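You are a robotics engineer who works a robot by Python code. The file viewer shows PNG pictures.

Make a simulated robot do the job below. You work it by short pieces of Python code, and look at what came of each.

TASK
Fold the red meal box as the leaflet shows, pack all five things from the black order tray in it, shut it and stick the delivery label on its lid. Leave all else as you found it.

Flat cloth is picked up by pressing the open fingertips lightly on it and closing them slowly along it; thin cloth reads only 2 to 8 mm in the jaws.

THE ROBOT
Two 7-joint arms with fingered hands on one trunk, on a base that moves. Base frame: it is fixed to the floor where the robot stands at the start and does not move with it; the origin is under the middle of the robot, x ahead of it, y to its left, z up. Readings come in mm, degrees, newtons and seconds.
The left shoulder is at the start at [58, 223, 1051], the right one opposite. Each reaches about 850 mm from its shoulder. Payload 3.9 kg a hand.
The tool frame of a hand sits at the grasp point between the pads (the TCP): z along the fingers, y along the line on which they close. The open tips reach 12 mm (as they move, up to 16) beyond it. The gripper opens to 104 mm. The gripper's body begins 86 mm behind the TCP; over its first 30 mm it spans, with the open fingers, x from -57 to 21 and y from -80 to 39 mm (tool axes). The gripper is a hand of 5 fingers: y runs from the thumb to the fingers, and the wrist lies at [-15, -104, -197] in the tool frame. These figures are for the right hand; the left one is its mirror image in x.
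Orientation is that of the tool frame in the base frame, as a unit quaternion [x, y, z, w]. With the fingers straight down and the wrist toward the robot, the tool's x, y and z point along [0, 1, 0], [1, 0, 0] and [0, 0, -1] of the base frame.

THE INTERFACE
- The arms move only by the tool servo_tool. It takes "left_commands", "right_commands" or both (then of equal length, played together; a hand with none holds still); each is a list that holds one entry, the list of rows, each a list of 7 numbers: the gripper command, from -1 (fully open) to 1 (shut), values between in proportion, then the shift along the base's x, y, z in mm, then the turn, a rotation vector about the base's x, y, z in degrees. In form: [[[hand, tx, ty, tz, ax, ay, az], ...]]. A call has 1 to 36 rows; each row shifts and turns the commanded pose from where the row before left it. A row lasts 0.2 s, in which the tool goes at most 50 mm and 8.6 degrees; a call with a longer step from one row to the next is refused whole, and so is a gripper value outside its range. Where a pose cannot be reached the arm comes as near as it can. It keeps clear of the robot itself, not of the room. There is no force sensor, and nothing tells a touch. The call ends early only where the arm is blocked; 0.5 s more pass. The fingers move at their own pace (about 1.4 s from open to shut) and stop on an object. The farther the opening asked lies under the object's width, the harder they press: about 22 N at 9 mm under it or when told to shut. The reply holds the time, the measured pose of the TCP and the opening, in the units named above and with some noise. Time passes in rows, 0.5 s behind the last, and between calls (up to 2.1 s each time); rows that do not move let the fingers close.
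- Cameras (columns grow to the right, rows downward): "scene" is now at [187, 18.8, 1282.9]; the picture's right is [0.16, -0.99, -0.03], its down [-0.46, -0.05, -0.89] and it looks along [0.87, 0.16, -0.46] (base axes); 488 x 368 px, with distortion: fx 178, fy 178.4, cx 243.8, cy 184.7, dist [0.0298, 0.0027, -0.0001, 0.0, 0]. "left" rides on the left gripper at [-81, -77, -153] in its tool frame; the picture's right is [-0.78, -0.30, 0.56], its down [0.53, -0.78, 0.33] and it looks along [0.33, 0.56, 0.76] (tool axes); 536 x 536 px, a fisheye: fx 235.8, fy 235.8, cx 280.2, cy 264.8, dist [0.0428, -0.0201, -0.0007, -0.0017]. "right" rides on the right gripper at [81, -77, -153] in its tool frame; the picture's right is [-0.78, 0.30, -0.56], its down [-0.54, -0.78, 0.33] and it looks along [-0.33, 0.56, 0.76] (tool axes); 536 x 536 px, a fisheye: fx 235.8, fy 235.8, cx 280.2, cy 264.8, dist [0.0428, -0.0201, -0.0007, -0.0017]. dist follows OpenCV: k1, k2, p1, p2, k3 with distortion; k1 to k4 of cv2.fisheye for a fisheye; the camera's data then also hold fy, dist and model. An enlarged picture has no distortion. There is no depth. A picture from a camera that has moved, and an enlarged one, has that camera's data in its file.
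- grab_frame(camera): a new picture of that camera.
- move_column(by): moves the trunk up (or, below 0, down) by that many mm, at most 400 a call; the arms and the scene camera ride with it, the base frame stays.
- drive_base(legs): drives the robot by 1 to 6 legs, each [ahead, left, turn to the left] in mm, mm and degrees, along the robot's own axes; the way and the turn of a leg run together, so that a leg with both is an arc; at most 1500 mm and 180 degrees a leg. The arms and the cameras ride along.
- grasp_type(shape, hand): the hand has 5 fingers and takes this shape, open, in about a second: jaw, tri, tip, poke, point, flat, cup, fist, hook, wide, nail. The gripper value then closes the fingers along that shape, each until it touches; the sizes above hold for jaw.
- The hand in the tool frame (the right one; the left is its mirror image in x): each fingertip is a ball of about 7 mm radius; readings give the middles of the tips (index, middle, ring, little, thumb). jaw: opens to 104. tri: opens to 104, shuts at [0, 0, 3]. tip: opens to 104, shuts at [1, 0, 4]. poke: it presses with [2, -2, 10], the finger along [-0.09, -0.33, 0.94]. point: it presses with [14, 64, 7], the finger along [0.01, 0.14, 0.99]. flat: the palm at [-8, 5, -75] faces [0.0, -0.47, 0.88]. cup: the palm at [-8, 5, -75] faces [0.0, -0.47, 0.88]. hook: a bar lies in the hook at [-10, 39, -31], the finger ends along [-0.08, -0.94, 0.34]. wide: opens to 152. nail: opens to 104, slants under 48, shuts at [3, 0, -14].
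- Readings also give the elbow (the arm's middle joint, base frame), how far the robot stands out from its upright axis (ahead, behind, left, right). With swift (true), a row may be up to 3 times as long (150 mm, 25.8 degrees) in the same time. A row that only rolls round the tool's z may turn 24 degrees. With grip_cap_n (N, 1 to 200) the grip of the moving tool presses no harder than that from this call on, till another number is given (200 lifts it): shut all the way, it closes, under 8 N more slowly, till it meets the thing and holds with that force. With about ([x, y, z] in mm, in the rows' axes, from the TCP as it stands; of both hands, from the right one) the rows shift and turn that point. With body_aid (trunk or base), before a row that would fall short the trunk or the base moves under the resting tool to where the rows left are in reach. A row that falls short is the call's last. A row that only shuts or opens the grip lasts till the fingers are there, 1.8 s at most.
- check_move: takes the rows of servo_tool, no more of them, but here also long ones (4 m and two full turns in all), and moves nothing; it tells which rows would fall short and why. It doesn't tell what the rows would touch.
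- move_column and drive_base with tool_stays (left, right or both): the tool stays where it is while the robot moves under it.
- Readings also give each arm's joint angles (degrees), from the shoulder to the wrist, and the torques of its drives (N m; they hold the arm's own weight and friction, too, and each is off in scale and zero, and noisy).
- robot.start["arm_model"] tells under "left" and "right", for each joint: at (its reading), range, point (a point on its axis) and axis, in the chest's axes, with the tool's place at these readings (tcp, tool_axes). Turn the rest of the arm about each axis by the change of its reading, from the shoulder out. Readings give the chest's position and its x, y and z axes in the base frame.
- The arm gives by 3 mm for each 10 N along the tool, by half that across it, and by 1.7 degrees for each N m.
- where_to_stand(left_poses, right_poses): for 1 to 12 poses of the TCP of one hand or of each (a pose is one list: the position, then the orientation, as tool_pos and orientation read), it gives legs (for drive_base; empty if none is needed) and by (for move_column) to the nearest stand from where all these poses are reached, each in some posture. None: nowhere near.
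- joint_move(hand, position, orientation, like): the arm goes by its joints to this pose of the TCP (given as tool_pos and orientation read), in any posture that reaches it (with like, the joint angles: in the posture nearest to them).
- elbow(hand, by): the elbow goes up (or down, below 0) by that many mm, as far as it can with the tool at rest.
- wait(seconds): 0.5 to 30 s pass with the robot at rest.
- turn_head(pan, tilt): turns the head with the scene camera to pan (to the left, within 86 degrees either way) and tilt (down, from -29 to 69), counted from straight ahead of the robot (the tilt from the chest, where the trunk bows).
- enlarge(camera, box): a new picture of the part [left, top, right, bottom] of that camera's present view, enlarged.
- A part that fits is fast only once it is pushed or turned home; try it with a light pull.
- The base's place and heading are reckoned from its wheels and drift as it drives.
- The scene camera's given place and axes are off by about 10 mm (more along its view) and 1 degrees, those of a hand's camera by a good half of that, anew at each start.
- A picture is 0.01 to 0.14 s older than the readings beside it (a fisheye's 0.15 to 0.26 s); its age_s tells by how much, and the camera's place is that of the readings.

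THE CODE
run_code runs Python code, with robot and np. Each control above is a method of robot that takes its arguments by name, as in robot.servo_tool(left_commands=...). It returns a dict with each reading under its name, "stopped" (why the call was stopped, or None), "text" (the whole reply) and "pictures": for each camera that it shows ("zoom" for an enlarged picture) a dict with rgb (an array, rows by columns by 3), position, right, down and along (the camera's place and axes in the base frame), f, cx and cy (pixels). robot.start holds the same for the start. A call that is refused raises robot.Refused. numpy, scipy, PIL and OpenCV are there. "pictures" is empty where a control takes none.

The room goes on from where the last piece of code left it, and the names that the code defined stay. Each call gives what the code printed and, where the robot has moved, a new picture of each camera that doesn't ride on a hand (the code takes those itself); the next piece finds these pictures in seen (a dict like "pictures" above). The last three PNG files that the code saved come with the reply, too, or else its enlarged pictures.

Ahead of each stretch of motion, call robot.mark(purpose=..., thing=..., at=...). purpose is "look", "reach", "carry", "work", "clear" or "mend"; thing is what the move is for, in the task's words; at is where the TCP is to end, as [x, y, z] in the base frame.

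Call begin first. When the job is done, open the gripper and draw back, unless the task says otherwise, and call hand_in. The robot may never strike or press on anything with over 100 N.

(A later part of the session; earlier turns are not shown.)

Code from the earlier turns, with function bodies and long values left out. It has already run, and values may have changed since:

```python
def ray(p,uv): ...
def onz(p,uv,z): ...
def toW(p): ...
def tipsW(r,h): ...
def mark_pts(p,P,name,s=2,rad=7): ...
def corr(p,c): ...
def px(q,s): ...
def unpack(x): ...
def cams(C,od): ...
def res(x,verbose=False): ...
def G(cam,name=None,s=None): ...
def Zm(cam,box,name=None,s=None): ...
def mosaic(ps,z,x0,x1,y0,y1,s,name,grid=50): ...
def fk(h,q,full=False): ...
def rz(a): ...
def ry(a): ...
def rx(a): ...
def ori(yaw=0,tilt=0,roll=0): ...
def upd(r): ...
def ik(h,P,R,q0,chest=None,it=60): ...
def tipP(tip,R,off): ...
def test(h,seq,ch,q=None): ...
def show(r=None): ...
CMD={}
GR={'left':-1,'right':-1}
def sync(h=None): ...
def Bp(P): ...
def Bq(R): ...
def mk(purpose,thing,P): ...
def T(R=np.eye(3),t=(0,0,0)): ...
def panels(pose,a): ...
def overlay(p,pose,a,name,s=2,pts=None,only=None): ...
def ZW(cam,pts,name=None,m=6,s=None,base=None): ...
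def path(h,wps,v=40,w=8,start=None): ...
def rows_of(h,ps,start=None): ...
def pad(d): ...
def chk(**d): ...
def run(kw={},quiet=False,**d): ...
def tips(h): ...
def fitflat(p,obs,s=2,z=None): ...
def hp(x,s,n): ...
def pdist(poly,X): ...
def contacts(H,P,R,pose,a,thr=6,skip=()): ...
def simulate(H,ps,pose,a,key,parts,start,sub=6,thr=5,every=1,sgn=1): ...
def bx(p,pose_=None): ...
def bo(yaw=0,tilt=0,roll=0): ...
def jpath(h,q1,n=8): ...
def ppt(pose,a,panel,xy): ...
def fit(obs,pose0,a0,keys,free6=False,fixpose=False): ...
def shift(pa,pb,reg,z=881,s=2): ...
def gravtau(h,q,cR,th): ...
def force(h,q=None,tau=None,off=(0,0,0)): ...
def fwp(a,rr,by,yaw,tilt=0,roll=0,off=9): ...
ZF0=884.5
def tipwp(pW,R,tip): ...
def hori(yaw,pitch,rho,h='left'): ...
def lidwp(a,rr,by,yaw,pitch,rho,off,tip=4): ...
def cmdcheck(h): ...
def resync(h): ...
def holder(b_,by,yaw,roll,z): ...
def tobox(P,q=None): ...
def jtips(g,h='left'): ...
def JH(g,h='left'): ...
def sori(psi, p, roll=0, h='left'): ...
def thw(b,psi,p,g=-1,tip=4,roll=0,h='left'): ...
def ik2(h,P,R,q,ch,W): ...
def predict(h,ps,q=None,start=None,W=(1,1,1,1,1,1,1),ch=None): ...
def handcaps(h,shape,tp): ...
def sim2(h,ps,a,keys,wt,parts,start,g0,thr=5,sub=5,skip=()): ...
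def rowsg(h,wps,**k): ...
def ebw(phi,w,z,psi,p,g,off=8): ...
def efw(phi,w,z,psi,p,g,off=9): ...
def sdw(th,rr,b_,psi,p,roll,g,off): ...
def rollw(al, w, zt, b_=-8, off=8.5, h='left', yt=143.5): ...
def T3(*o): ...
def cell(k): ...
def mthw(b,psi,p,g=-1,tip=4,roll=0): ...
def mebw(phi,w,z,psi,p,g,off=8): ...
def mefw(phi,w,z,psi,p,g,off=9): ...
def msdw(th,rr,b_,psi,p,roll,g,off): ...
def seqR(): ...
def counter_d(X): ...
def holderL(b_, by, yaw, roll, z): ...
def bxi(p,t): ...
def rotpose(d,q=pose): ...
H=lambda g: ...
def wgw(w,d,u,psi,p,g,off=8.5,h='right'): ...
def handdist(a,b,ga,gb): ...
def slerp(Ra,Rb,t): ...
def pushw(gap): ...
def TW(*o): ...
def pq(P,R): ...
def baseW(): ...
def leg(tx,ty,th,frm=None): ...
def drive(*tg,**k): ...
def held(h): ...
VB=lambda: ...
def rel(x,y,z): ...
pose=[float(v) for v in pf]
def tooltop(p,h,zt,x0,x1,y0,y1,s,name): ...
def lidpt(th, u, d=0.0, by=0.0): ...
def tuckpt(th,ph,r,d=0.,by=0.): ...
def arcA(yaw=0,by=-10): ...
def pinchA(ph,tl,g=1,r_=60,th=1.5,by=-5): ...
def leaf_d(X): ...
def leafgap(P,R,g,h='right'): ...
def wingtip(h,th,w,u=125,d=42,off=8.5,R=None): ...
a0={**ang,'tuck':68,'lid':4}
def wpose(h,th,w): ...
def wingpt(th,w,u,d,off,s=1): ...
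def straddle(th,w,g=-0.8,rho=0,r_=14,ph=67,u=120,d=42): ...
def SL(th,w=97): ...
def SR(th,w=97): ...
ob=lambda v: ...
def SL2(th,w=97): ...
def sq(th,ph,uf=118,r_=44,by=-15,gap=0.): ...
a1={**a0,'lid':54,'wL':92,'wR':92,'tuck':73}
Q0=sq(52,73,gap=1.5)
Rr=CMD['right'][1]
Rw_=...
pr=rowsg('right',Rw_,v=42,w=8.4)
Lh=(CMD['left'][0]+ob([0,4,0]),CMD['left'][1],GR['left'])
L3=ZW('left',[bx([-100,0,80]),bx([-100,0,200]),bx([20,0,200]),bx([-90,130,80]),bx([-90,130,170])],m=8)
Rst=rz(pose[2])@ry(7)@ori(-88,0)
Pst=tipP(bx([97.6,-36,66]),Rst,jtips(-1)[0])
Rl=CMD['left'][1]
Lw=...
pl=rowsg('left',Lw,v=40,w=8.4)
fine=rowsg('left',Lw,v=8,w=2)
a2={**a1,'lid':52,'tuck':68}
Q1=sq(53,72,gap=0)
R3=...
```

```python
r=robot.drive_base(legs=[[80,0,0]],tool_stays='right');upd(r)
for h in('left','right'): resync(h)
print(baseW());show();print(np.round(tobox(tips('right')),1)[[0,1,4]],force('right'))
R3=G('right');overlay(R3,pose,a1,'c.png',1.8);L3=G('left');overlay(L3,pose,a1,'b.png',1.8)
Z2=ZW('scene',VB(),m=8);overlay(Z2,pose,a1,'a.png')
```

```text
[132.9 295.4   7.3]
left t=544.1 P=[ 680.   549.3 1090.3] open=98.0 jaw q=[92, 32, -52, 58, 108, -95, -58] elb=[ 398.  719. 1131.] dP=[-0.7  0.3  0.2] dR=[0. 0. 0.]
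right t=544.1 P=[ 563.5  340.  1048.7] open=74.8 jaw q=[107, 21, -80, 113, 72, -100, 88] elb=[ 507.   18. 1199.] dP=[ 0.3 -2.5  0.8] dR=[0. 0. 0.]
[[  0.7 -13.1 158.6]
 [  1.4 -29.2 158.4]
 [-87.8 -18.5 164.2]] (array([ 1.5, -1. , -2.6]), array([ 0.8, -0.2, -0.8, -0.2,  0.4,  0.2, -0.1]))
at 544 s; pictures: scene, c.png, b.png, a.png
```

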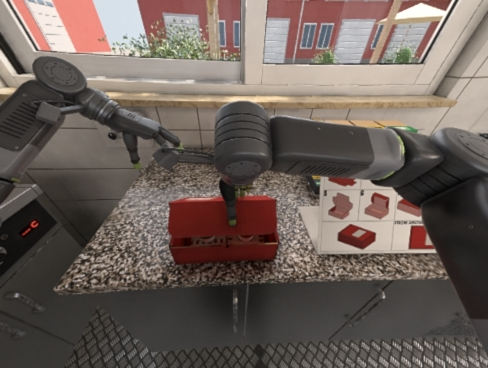

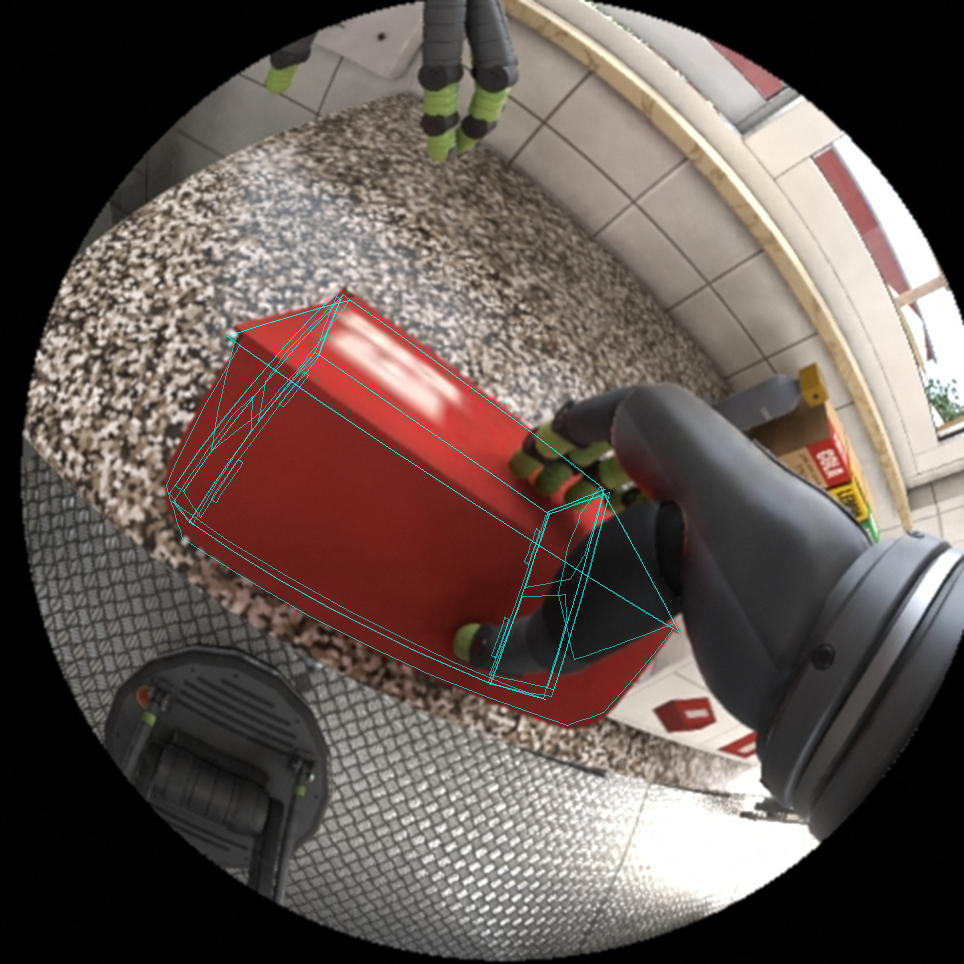

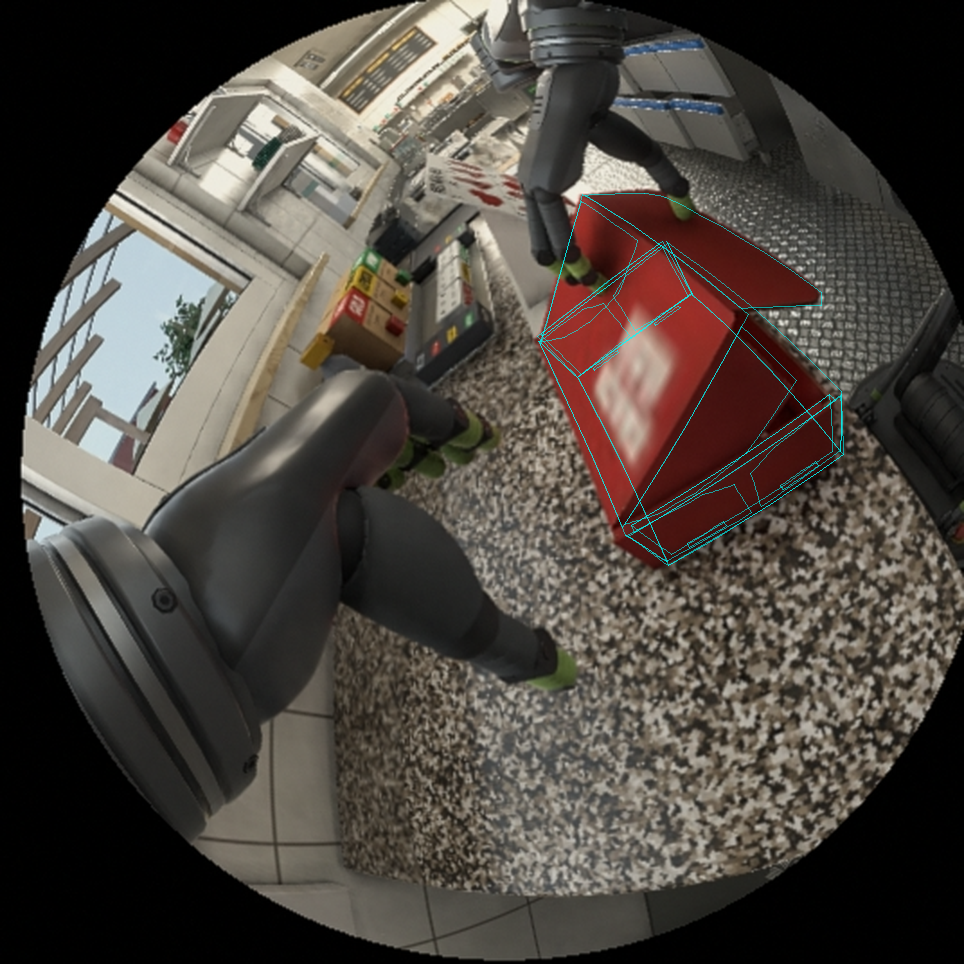

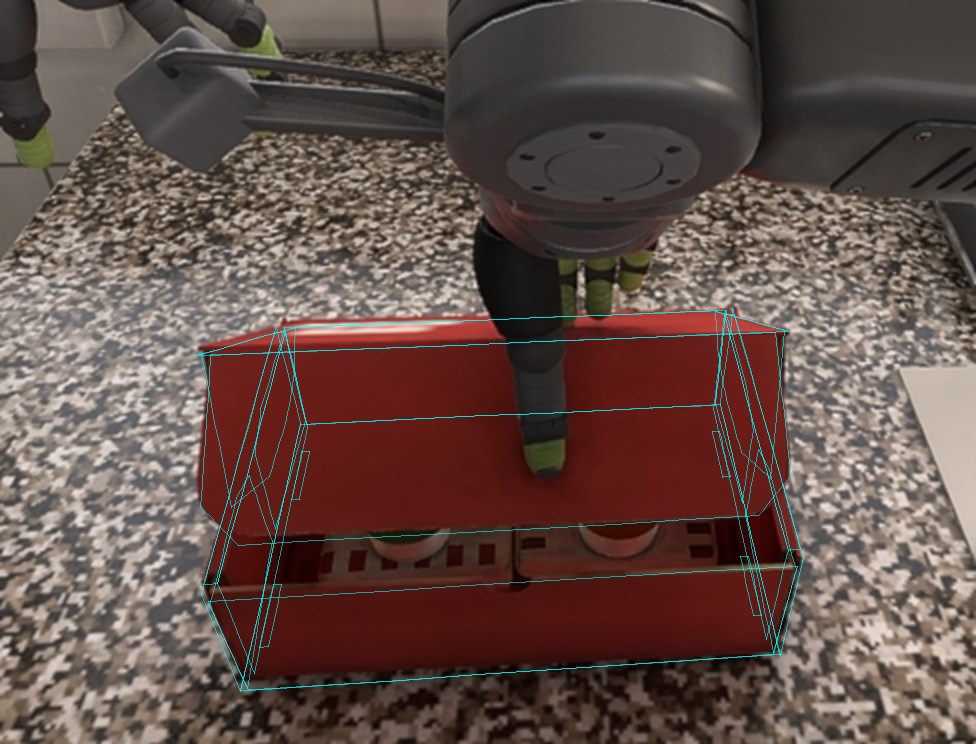

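```python
BV=[bx([100,140,0]),bx([100,140,90]),bx([40,140,130]),bx([100,-130,80])]
Lz=ZW('left',BV,m=6);overlay(Lz,None,None,'b.png',1.7,pts=[bx([91,133,81]),bx([88,133,-2]),bx([91,-133,81])])
Rz=ZW('right',[bx([100,140,80]),bx([60,100,100]),bx([100,60,80])],m=6);overlay(Rz,None,None,'c.png',1.7,pts=[bx([91,133,81])])
Z2=ZW('scene',[bx([-92,140,0]),bx([-92,-140,0]),bx([-100,140,150]),bx([-100,-140,150])],m=4);overlay(Z2,None,None,'a.png',2,pts=[bx([-90,130,81]),bx([-90,-130,81]),bx([-88,133,-2]),bx([-88,-133,-2])])
```

```text
at 544 s; pictures: b.png, c.png, a.png
```

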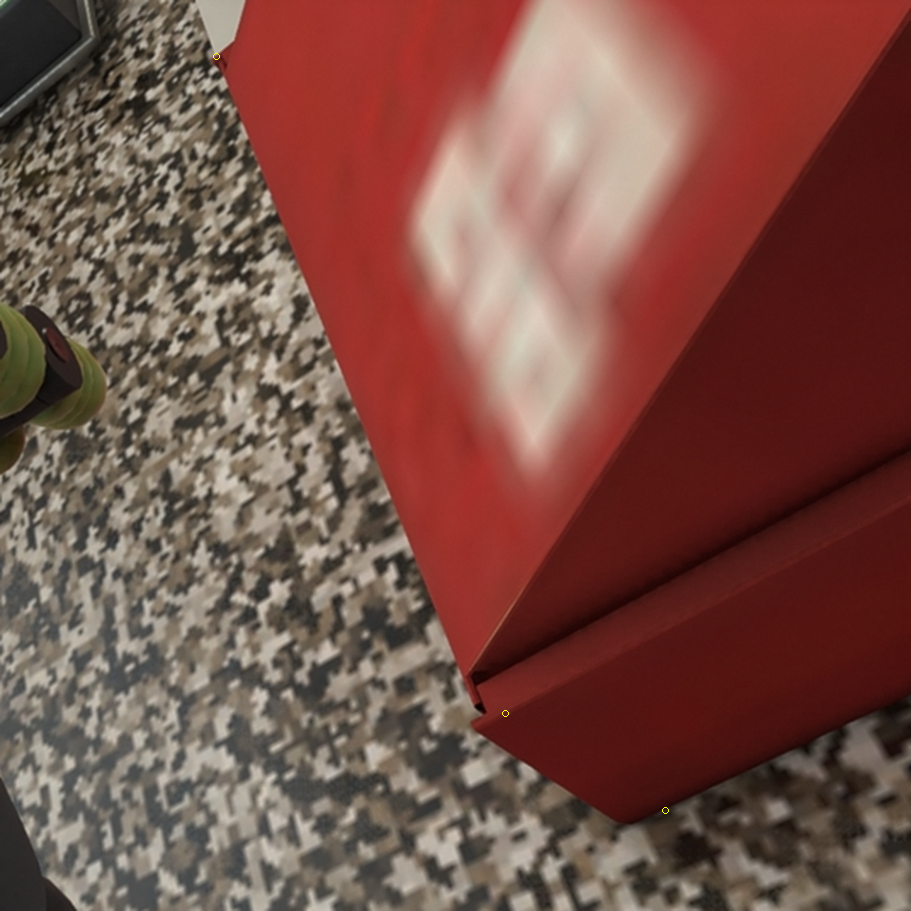

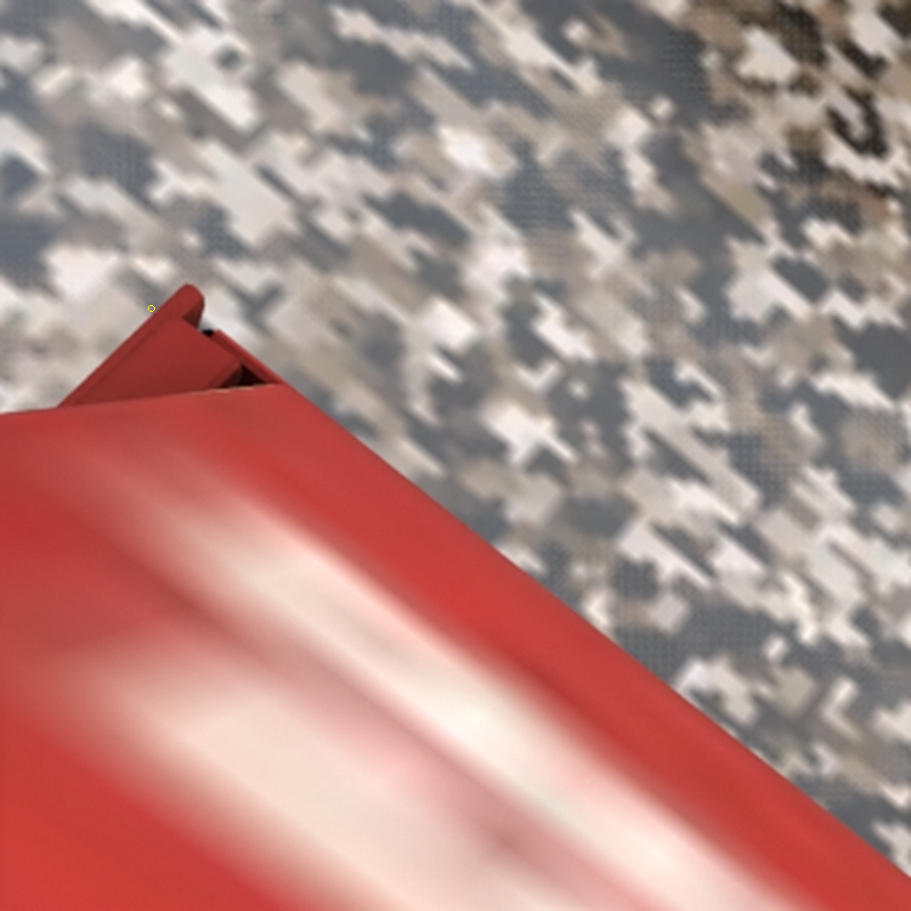

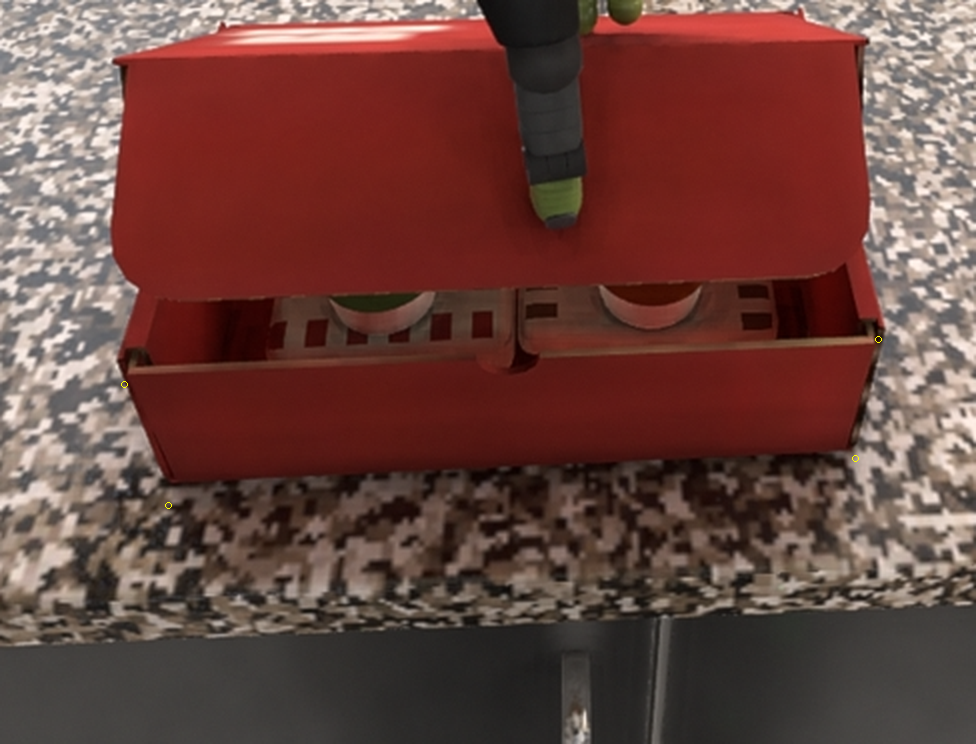

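```python
X,rr=TW((Lz,1.7,(472,724)),(Rz,1.7,(190,286)),(Z2,2,(223,23)));print('back-left top',np.round(tobox(X),1),rr)
X,rr=TW((Lz,1.7,(466,681)),(Rz,1.7,(281,385)));print('hinge left',np.round(tobox(X),1),rr)
X,rr=TW((Lz,1.7,(217,58)),(Z2,2,(801,10)));print('back-right top',np.round(tobox(X),1),rr)
for q,z in(((129,371),81),((876,341),81),((173,483),-2.5),((850,451),-2.5),((119,368),81),((884,338),81)): print(q,np.round(tobox(onz(Z2,px(q,2),ZF0+z)),1))
print(np.round(tobox(onz(Lz,px((622,824),1.7),ZF0-2.5)),1))
obs=[(Z2,2,(129,369),'F',(81,-130)),(Z2,2,(876,340),'F',(81,130)),(Z2,2,(170,481),'floor',(-86.5,133.5)),(Z2,2,(853,450),'floor',(-86.5,-133.5)),(Z2,2,(113,60),'lid',(169,123)),(Z2,2,(868,41),'lid',(169,-123)),(Z2,2,(160,298),'tuck',(75,102)),(Z2,2,(822,275),'tuck',(75,-102)),(Lz,1.7,(470,681),'lid',(0,123)),(Rz,1.7,(278,385),'lid',(0,123)),(Lz,1.7,(228,68),'lid',(0,-123))]
pf,af=fit(obs,pose,a1,['F','lid','tuck','B'])
```

```text
back-left top [ 98.3 131.5  79. ] [1.3, 1.1, 1.0]
hinge left [ 96.4 120.7  78.4] [0.7, 0.7]
back-right top [  91.8 -136.9   77.9] [0.2, 0.2]
(129, 371) [-84.7 129.9  81. ]
(876, 341) [ -90.6 -128.8   81. ]
(173, 483) [-78.7 133.3  -2.5]
(850, 451) [ -84.2 -131.6   -2.5]
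(119, 368) [-83.3 133.5  81. ]
(884, 338) [ -89.6 -131.9   81. ]
[ 99.4 130.9  -2.5]
pose [608.  363.6   5.8] {'F': 86.7, 'B': 88.7, 'wL': 92.0, 'lid': 53.6, 'eBL': 88.0, 'eFL': 88.0, 'SL': 90.0, 'IL': 180.0, 'eBR': 89.0, 'eFR': 89.0, 'SR': 90.0, 'IR': 180.0, 'wR': 92.0, 'tuck': 72.3} res [1.1 0.4 0.8 0.1 0.2 0.3 0.6 0.7 0.9 0.9 0.5]
at 544 s; pictures: none, as the robot has not moved
```

```python
pose=[float(v) for v in pf];poseB=list(pose);a1.update({k:af[k] for k in('F','lid','tuck','B')})
def lidpt(th,u,d=0.,by=0.):
    s,c=np.sin(np.radians(th)),np.cos(np.radians(th));return np.array([88.4-u*s-d*c,by,79+u*c-d*s])
Rst=rz(pose[2])@ry(7)@ori(-88,0)
Pst=tipP(bx([97.5,-40,64]),Rst,jtips(-1)[0])
Lw=[(Pst+ob([16,85,85]),Rst,-1),(Pst+ob([14,10,25]),Rst,-1),(Pst+ob([5,0,2]),Rst,-1,1),(Pst,Rst,-1,1)]
pl=rowsg('left',Lw,v=40,w=8.4);fine=rowsg('left',Lw,v=8,w=2)
print(len(pl),[(i,c) for i,(P,R,g) in enumerate(fine) for c in contacts(JH(g),P,R,pose,a1,4)],len(fine),min(handdist(b,CMD['right'],b[2],GR['right']) for b in fine))
for q,e,pts in predict('left',pl)[::2]: print(np.round(q),round(e,1),np.round(pts[3]),np.round(pts[5]))
def sq(th,ph,uf=118,r_=44,by=-17,gap=0.):
    T_=tuckpt(th,ph,r_,-8.5-gap,by);I_=lidpt(th,uf,-8.5-gap,by);c=I_-T_;L=np.hypot(c[0],c[2])
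    g=float(np.clip(1-2*(L-15)/104,-1,1));jt=jtips(g,'right');v=jt[1]-jt[4]
    tl=np.degrees(np.arctan2(c[2],c[0]))+np.degrees(np.arctan2(v[2],v[1]));R=bo(0,tl)
    return (tipP(bx(T_),R,jt[4]),R,g)
sqs=[sq(53,78),sq(54.5,87),sq(56,96),sq(57.5,105)]
for s in sqs+[sq(63,108),sq(69,107)]: print(np.round(tobox(s[0]),1),round(s[2],2),round(np.degrees(np.arcsin(s[1][2,1])),1),handdist((Pst,Rst),s,-1,s[2]))
print(np.round(tobox(CMD['right'][0]),1),GR['right'])
pr=[(CMD['right'][0],CMD['right'][1],GR['right'])]*len(pl)+sqs
for q,e,pts in predict('right',sqs+[sq(63,108),sq(69,107)])[::2]: print(np.round(q),round(e,1),np.round(pts[3]),np.round(pts[5]))
ok=chk(left=pl,right=pr+[sq(63,108),sq(69,107)])
```

```text
8 [(29, ('B', 'idx', 1.5)), (29, ('lid', 'idx', 1.7)), (29, ('B', 'thumb', 1.9)), (29, ('lid', 'thumb', 1.9))] 30 78
[ 93.  27. -55.  52. 106. -96. -58.] 0.0 [ 418.  692. 1132.] [ 691.  651. 1257.]
[ 96.  13. -60.  33. 103. -99. -61.] 0.0 [ 450.  618. 1148.] [ 740.  586. 1230.]
[ 92.  10. -61.  37. 101. -93. -58.] 0.1 [ 455.  601. 1123.] [ 743.  537. 1190.]
[ 87.   9. -63.  42. 100. -87. -55.] 0.2 [ 454.  596. 1094.] [ 737.  501. 1147.]
[-43.2 -17.  160.6] -0.34 -0.0 79
[-43.4 -17.  154.3] -0.26 5.6 81
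[-42.9 -17.  148.4] -0.18 11.1 84
[-41.9 -17.  143. ] -0.09 16.6 86
[-46.4 -17.  129.7] -0.05 23.4 94
[-51.4 -17.  115.5] -0.07 29.0 103
[-46.7 -16.4 163.4] -0.41745752668186253
[107.  21. -81. 114.  69. -99.  90.] 0.0 [ 507.   20. 1198.] [ 464.  317. 1242.]
[ 107.   21.  -86.  122.   57. -100.   98.] 0.0 [ 508.   21. 1196.] [ 429.  313. 1206.]
[ 106.   19.  -94.  130.   41. -105.  107.] 0.0 [ 511.   33. 1188.] [ 392.  310. 1154.]
every row is in reach
left fingertips at the last pose, as now bent (base frame): [[622.0, 477.0, 949.0], [639.0, 481.0, 946.0], [655.0, 486.0, 948.0], [669.0, 498.0, 963.0], [589.0, 589.0, 950.0]]
right fingertips at the last pose, as now bent (base frame): [[510.0, 470.0, 1018.0], [515.0, 453.0, 1018.0], [519.0, 437.0, 1022.0], [518.0, 422.0, 1035.0], [438.0, 440.0, 976.0]]
at 544 s; pictures: scene
```

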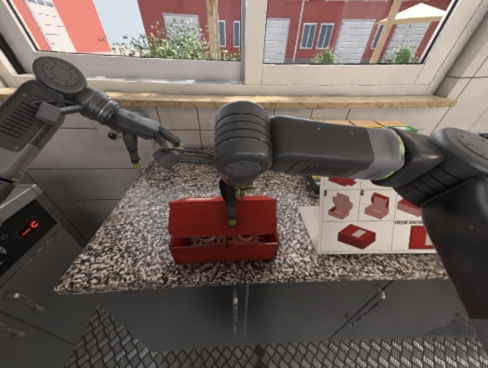

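```python
r=run(left=pl,quiet=True);print(np.round(tobox(tips('left')),1)[[0,4]],force('left'))
mk('work','tuck flap',sq(69,107)[0])
r=run(right=sqs);print(force('left'),force('right'),np.round(tobox(tips('right')),1)[[0,1,4]],np.round(tobox(tips('left')),1)[[0,4]])
a2={**a1,'lid':58.8,'tuck':99}
R3=ZW('right',[bx([-92,130,80]),bx([-92,-60,80]),bx([-50,130,170]),bx([-50,-60,170])],m=8);overlay(R3,pose,a2,'c.png',1.7,only=['F','tuck','lid'])
Z2=ZW('scene',[bx([-92,140,0]),bx([-92,-140,0]),bx([-60,140,170]),bx([-60,-140,170])],m=4);overlay(Z2,pose,a2,'a.png',2,only=['F','tuck','lid'])
L3=G('left');overlay(L3,pose,a2,'b.png',1.8)
```

```text
[[ 99.1 -39.9  64.7]
 [101.1  76.3  66. ]] (array([ 2.4, -0.1, -1.9]), array([ 0.3, -0.5, -0.3, -1.1,  0.2, -0.4,  0. ]))
left t=548.1 P=[708.4 391.3 951.7] open=98.0 jaw q=[86, 10, -62, 45, 100, -87, -54] elb=[ 454.  599. 1091.] dP=[ 0.6 -0.9  0.7] dR=[-0.1  0.1 -0.2]
right t=548.1 P=[ 566.2  340.3 1030.2] open=58.2 jaw q=[106, 21, -88, 126, 50, -102, 101] elb=[ 508.   22. 1196.] dP=[-1.7 -2.1  2.7] dR=[ 0.1 -0.   0.3]
(array([ 2.7, -1.2, -1.7]), array([ 0.7, -0.7, -0.9, -1.2,  0.1, -0.5, -0. ])) (array([ 4.7,  0.1, -2.8]), array([ 1. , -0.4, -1. , -0.1,  0.3,  0.2, -0.1])) [[ -8.  -12.6 152.4]
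 [ -7.  -30.  153.2]
 [-77.3 -19.3 132.1]] [[ 98.7 -39.6  64.7]
 [100.8  76.5  66. ]]
at 548 s; pictures: scene, c.png, a.png, b.png
```

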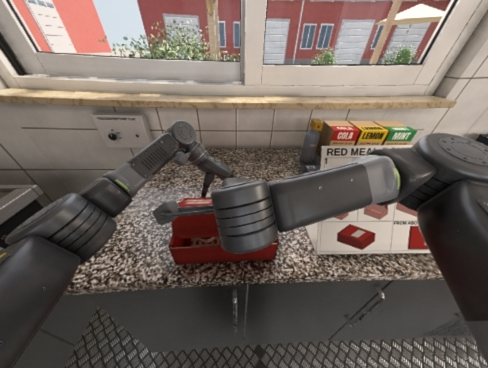

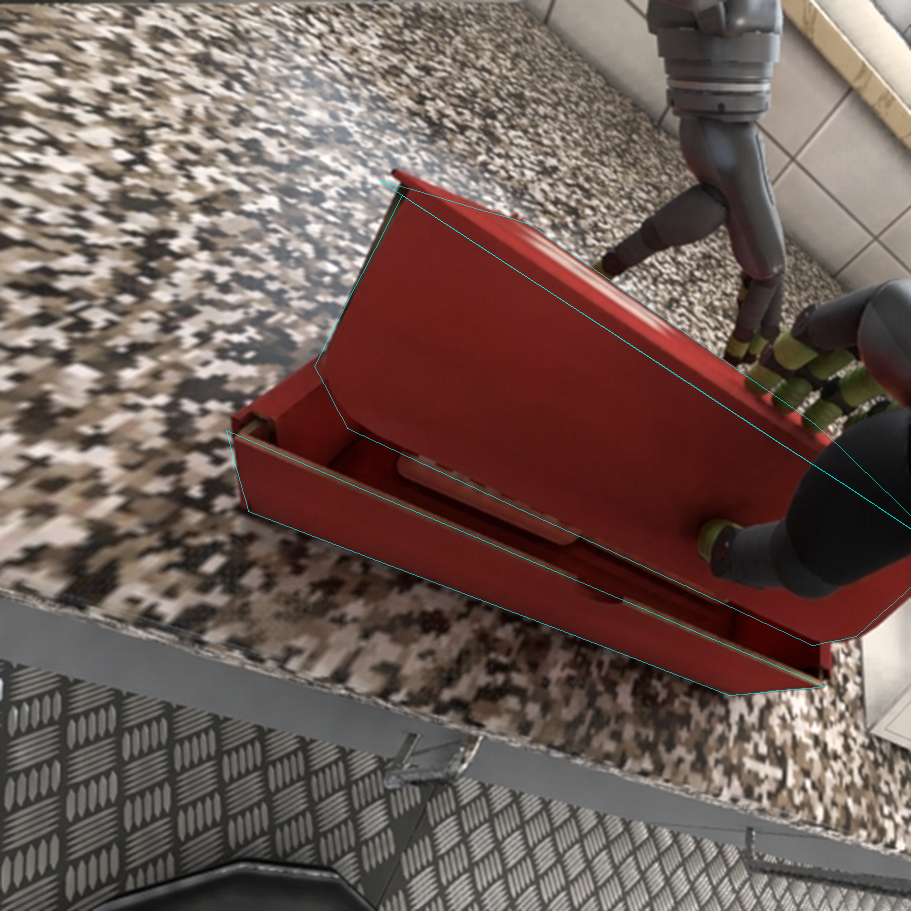

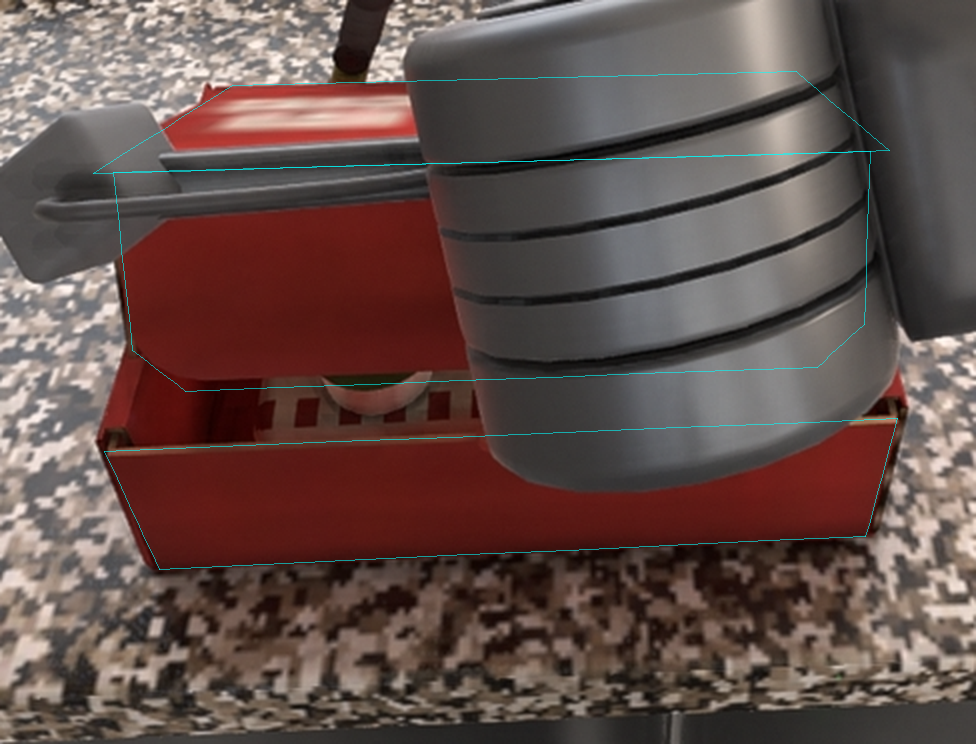

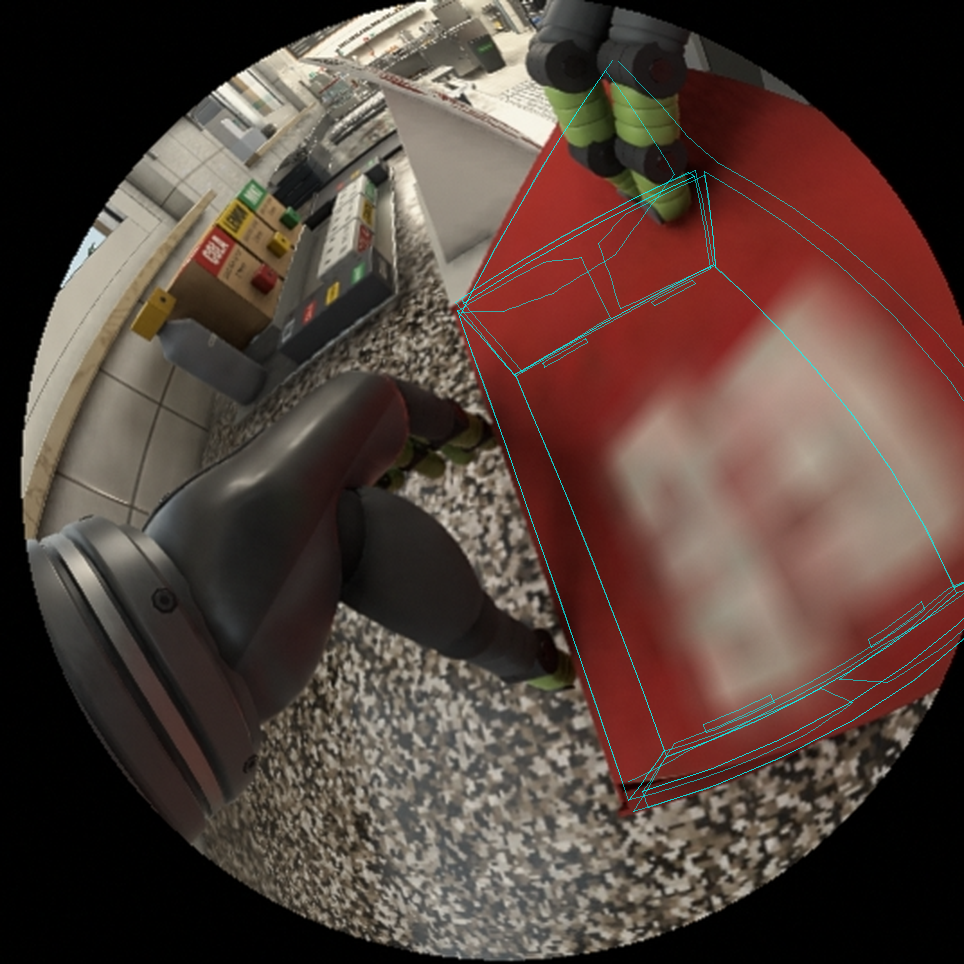

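```python
def edge_xz(obs):
    # a line along the box's y from two views: its bx and z
    A=[];b=[]
    for p,s,q in obs:
        o=tobox(p['position']);d=rz(pose[2]).T@ray(p,px(q,s));n=np.array([d[2],-d[0]]);n/=np.linalg.norm(n);A.append(n);b.append(n@o[[0,2]])
    x=np.linalg.lstsq(np.array(A),np.array(b),rcond=None)[0];return np.round(x,1),np.round(np.array(A)@x-b,1)
print('F top',edge_xz([(R3,1.7,(400,501)),(R3,1.7,(540,559)),(Z2,2,(300,442)),(Z2,2,(420,436))]))
print('tuck tip',edge_xz([(R3,1.7,(420,456)),(R3,1.7,(560,522)),(Z2,2,(300,376)),(Z2,2,(420,372))]))
obs=[(Z2,2,(106,451),'F',(81,-130)),(Z2,2,(897,420),'F',(81,130)),(R3,1.7,(232,432),'F',(81,-130)),(R3,1.7,(826,686),'F',(81,130)),(R3,1.7,(393,172),'lid',(169,123)),(R3,1.7,(352,424),'tuck',(75,102)),(Z2,2,(188,379),'tuck',(75,102)),(R3,1.7,(815,644),'tuck',(75,-102)),(L3,1.8,(622,784),'lid',(0,123)),(L3,1.8,(466,310),'lid',(0,-123))]
p2,af=fit(obs,pose,a2,['lid','tuck']);print(np.round(tobox(panels(p2,af)['tuck'][2:4],p2),1),np.round(tobox(panels(p2,af)['F'][1:3],p2),1))
print(np.round(tobox(R3['position'])),np.round(tobox(Z2['position'])))
```

```text
F top (array([-88.5,  78. ]), array([-0.4,  0.4, -0.2,  0.2]))
tuck tip (array([-86.6, 110. ]), array([ 0. , -0. ,  0.1, -0.1]))
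pose [607.6 362.7   5.5] {'F': 86.7, 'B': 88.7, 'wL': 92.0, 'lid': 57.8, 'eBL': 88.0, 'eFL': 88.0, 'SL': 90.0, 'IL': 180.0, 'eBR': 89.0, 'eFR': 89.0, 'SR': 90.0, 'IR': 180.0, 'wR': 92.0, 'tuck': 99.9} res [0.2 1.  1.  1.7 1.1 0.9 1.1 1.  1.7 4.2]
[[ -82.6 -102.   103.5]
 [ -82.6  102.   103.5]] [[ -91.2  130.    80.9]
 [ -91.2 -130.    80.9]]
[-162.   59.  267.] [-348.  -23.  462.]
at 548 s; pictures: none, as the robot has not moved
```

```python
from scipy.optimize import brentq
def sqg(th,ph,g,r_=44):
    uf=brentq(lambda u:sq(th,ph,u,r_)[2]-g,100,150);s=sq(th,ph,uf,r_);return (s[0],s[1],g)
g0=GR['right'];ps=[sqg(60,108,g0),sqg(63.5,108,g0),sqg(67,108,g0),sqg(70,106,g0)]
print([np.round(tobox(s[0]+jtips(g0,'right')@s[1].T)[[0,4]],1).tolist() for s in ps])
if chk(right=ps):
    r=run(right=ps);print(force('left'),force('right'),np.round(tobox(tips('right')),1)[[0,1,4]])
    a2={**a1,'lid':70,'tuck':101}
    R3=ZW('right',[bx([-92,130,80]),bx([-92,-60,60]),bx([-50,130,150]),bx([-50,-60,150])],'c.png',m=8)
    Z2=ZW('scene',[bx([-92,140,0]),bx([-92,-140,0]),bx([-60,140,170]),bx([-60,-140,170])],'a.png',m=4)
```

```text
[[[-8.3, -10.8, 144.0], [-75.4, -17.0, 122.2]], [[-12.0, -10.8, 138.0], [-77.8, -17.0, 112.1]], [[-15.5, -10.8, 131.8], [-79.5, -17.0, 101.9]], [[-19.7, -10.8, 126.9], [-82.0, -17.0, 93.5]]]
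every row is in reach
right fingertips at the last pose, as now bent (base frame): [[503.0, 467.0, 1012.0], [509.0, 451.0, 1012.0], [510.0, 434.0, 1014.0], [510.0, 418.0, 1025.0], [445.0, 442.0, 978.0]]
left t=549.7 P=[709.6 392.  953.3] open=98.0 jaw q=[87, 10, -63, 46, 100, -87, -53] elb=[ 453.  600. 1093.] dP=[ 1.8 -0.3  2.3] dR=[-0.2 -0.  -0.2]
right t=549.7 P=[ 557.   338.7 1000.3] open=56.8 jaw q=[108, 17, -102, 134, 36, -107, 115] elb=[ 509.   47. 1199.] dP=[-1.1 -2.7  2.8] dR=[ 0.1  0.1 -0.1]
(array([ 1.9, -1.2, -4.9]), array([ 0.5, -0.4, -0.7, -0.8,  0.2, -0.3,  0. ])) (array([ 4.3, -1.1, -1.3]), array([ 0.8, -0.2, -0.6, -0.1,  0.6,  0.6, -0.1])) [[-19.6 -13.5 130. ]
 [-18.9 -30.9 131. ]
 [-83.  -19.8  95.4]]
at 550 s; pictures: scene, c.png, a.png
```

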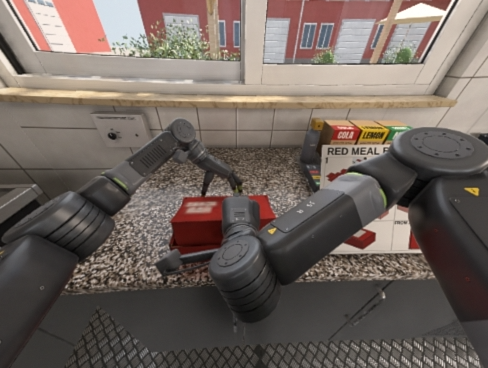

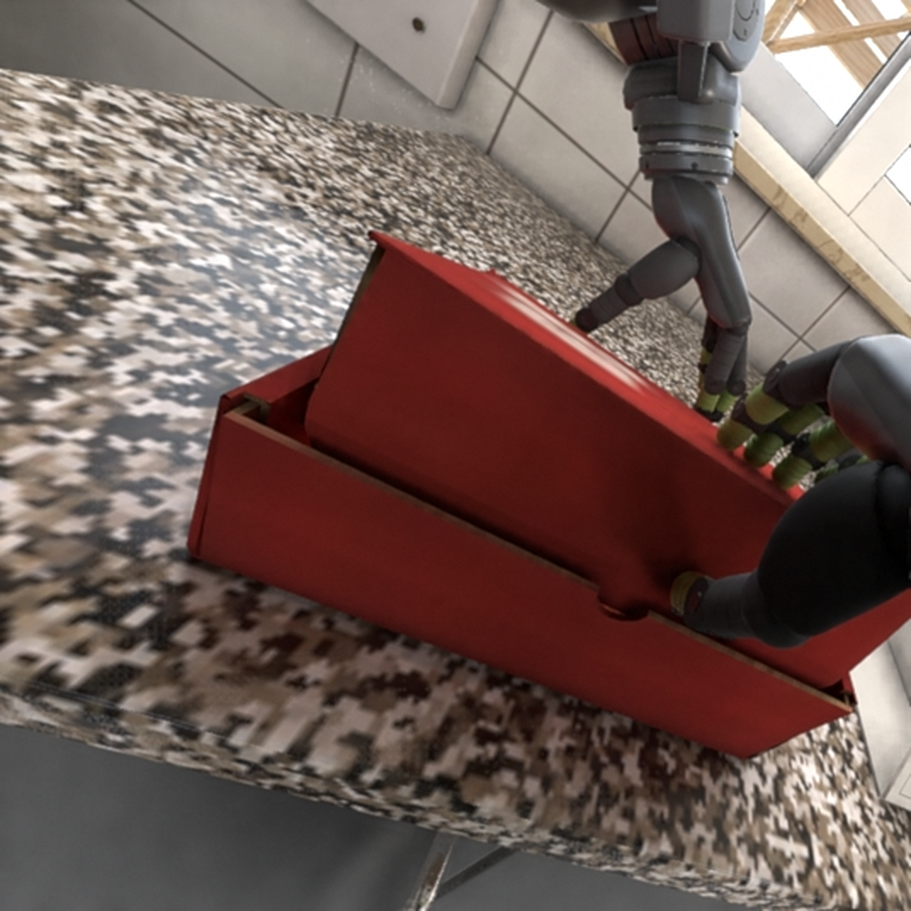

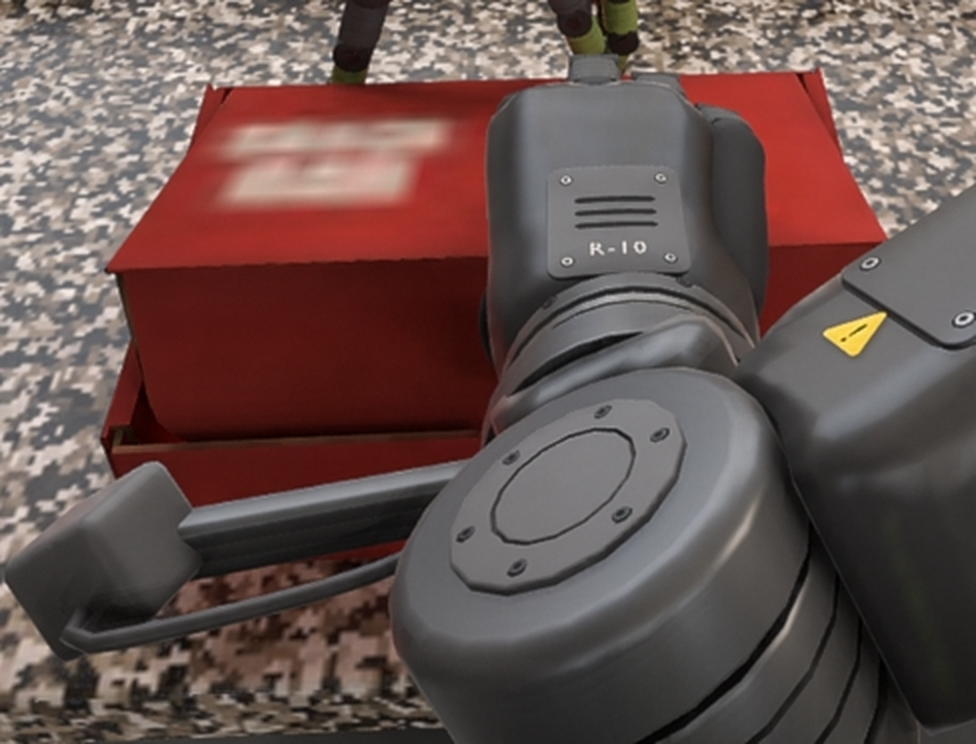

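```python
def fing(th,u,g,tl,yaw=0,by=-13):
    R=bo(yaw,tl);return (tipP(bx(lidpt(th,u,-8.5,by)),R,jtips(g,'right')[0]),R,g)
print(np.round(tobox(CMD['right'][0]+CMD['right'][1]@jtips(g0,'right')[0]),1))
ps=[fing(70.5,119,-0.4,22.5),fing(72,123,-0.7,18),fing(76,128,-1,18),fing(81,132,-1,19),fing(86,135,-1,20),fing(90,136,-1,20),fing(92,136,-1,20)]
for s,th in zip(ps,(70.5,72,76,81,86,90,92)): print(np.round(tobox(s[0]+jtips(s[2],'right')@s[1].T)[[0,4]]).tolist(),[c for c in contacts(H(s[2]),s[0],s[1],pose,{**a1,'lid':th+1.3,'tuck':96},9) if c[0] not in('lid',)])
for q,e,pts in predict('right',ps)[::2]: print(np.round(q),round(e,1),np.round(pts[3]),np.round(pts[5]))
if chk(right=ps):
    mk('work','lid',ps[-1][0])
    r=run(right=ps);print(force('left'),force('right'),np.round(tobox(tips('right')),1)[[0,1,4]])
    R3=ZW('right',[bx([-92,130,0]),bx([-92,-130,60]),bx([90,130,90]),bx([-50,-60,90])],'c.png',m=8)
    Z2=ZW('scene',[bx([-92,140,0]),bx([-92,-140,0]),bx([90,140,90]),bx([90,-140,90])],'a.png',m=6);L3=G('left','b.png')
```

```text
[-19.7 -10.8 126.9]
[[-21.0, -13.0, 127.0], [-101.0, -19.0, 95.0]] [('F', 'thumb', 8.1)]
[[-26.0, -13.0, 125.0], [-123.0, -19.0, 95.0]] []
[[-34.0, -13.0, 118.0], [-146.0, -19.0, 83.0]] []
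[[-41.0, -13.0, 108.0], [-152.0, -19.0, 71.0]] []
[[-46.0, -13.0, 97.0], [-156.0, -19.0, 58.0]] []
[[-48.0, -13.0, 88.0], [-158.0, -19.0, 48.0]] []
[[-48.0, -13.0, 83.0], [-158.0, -19.0, 44.0]] []
[ 108.   18.  -98.  132.   43. -104.  113.] 0.0 [ 509.   38. 1198.] [ 379.  306. 1140.]
[ 107.   17.  -96.  134.   48. -106.  115.] 0.1 [ 511.   45. 1193.] [ 362.  304. 1143.]
[ 104.   14. -100.  137.   43. -109.  120.] 0.1 [ 515.   59. 1179.] [ 346.  302. 1114.]
[ 103.   14. -103.  137.   40. -109.  121.] 0.0 [ 517.   63. 1170.] [ 344.  302. 1100.]
every row is in reach
right fingertips at the last pose, as now bent (base frame): [[456.0, 450.0, 959.0], [462.0, 434.0, 959.0], [463.0, 416.0, 961.0], [464.0, 401.0, 973.0], [394.0, 423.0, 936.0]]
left t=551.7 P=[707.6 391.  952.4] open=96.3 jaw q=[87, 10, -63, 46, 100, -87, -53] elb=[ 452.  607. 1087.] dP=[-0.2 -1.3  1.4] dR=[-0.1  0.1 -0.2]
right t=551.7 P=[507.3 332.3 953.1] open=96.8 jaw q=[113, 11, -109, 138, 46, -103, 129] elb=[ 505.   73. 1223.] dP=[ 0.5 -1.5  2.9] dR=[ 0.  -0.   0.1]
(array([ 1.4,  0.3, -2.6]), array([ 0.2, -0.2, -0.3, -0.4,  0.3, -0.1, -0. ])) (array([ 1.2, -0.1, -2.9]), array([ 0.6, -0.3, -0.4, -0.1,  0.4,  0.3, -0.1])) [[ -47.2  -14.9   86.5]
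 [ -45.3  -31.4   86.4]
 [-159.3  -21.7   46.2]]
at 554 s; pictures: scene, c.png, a.png, b.png
```

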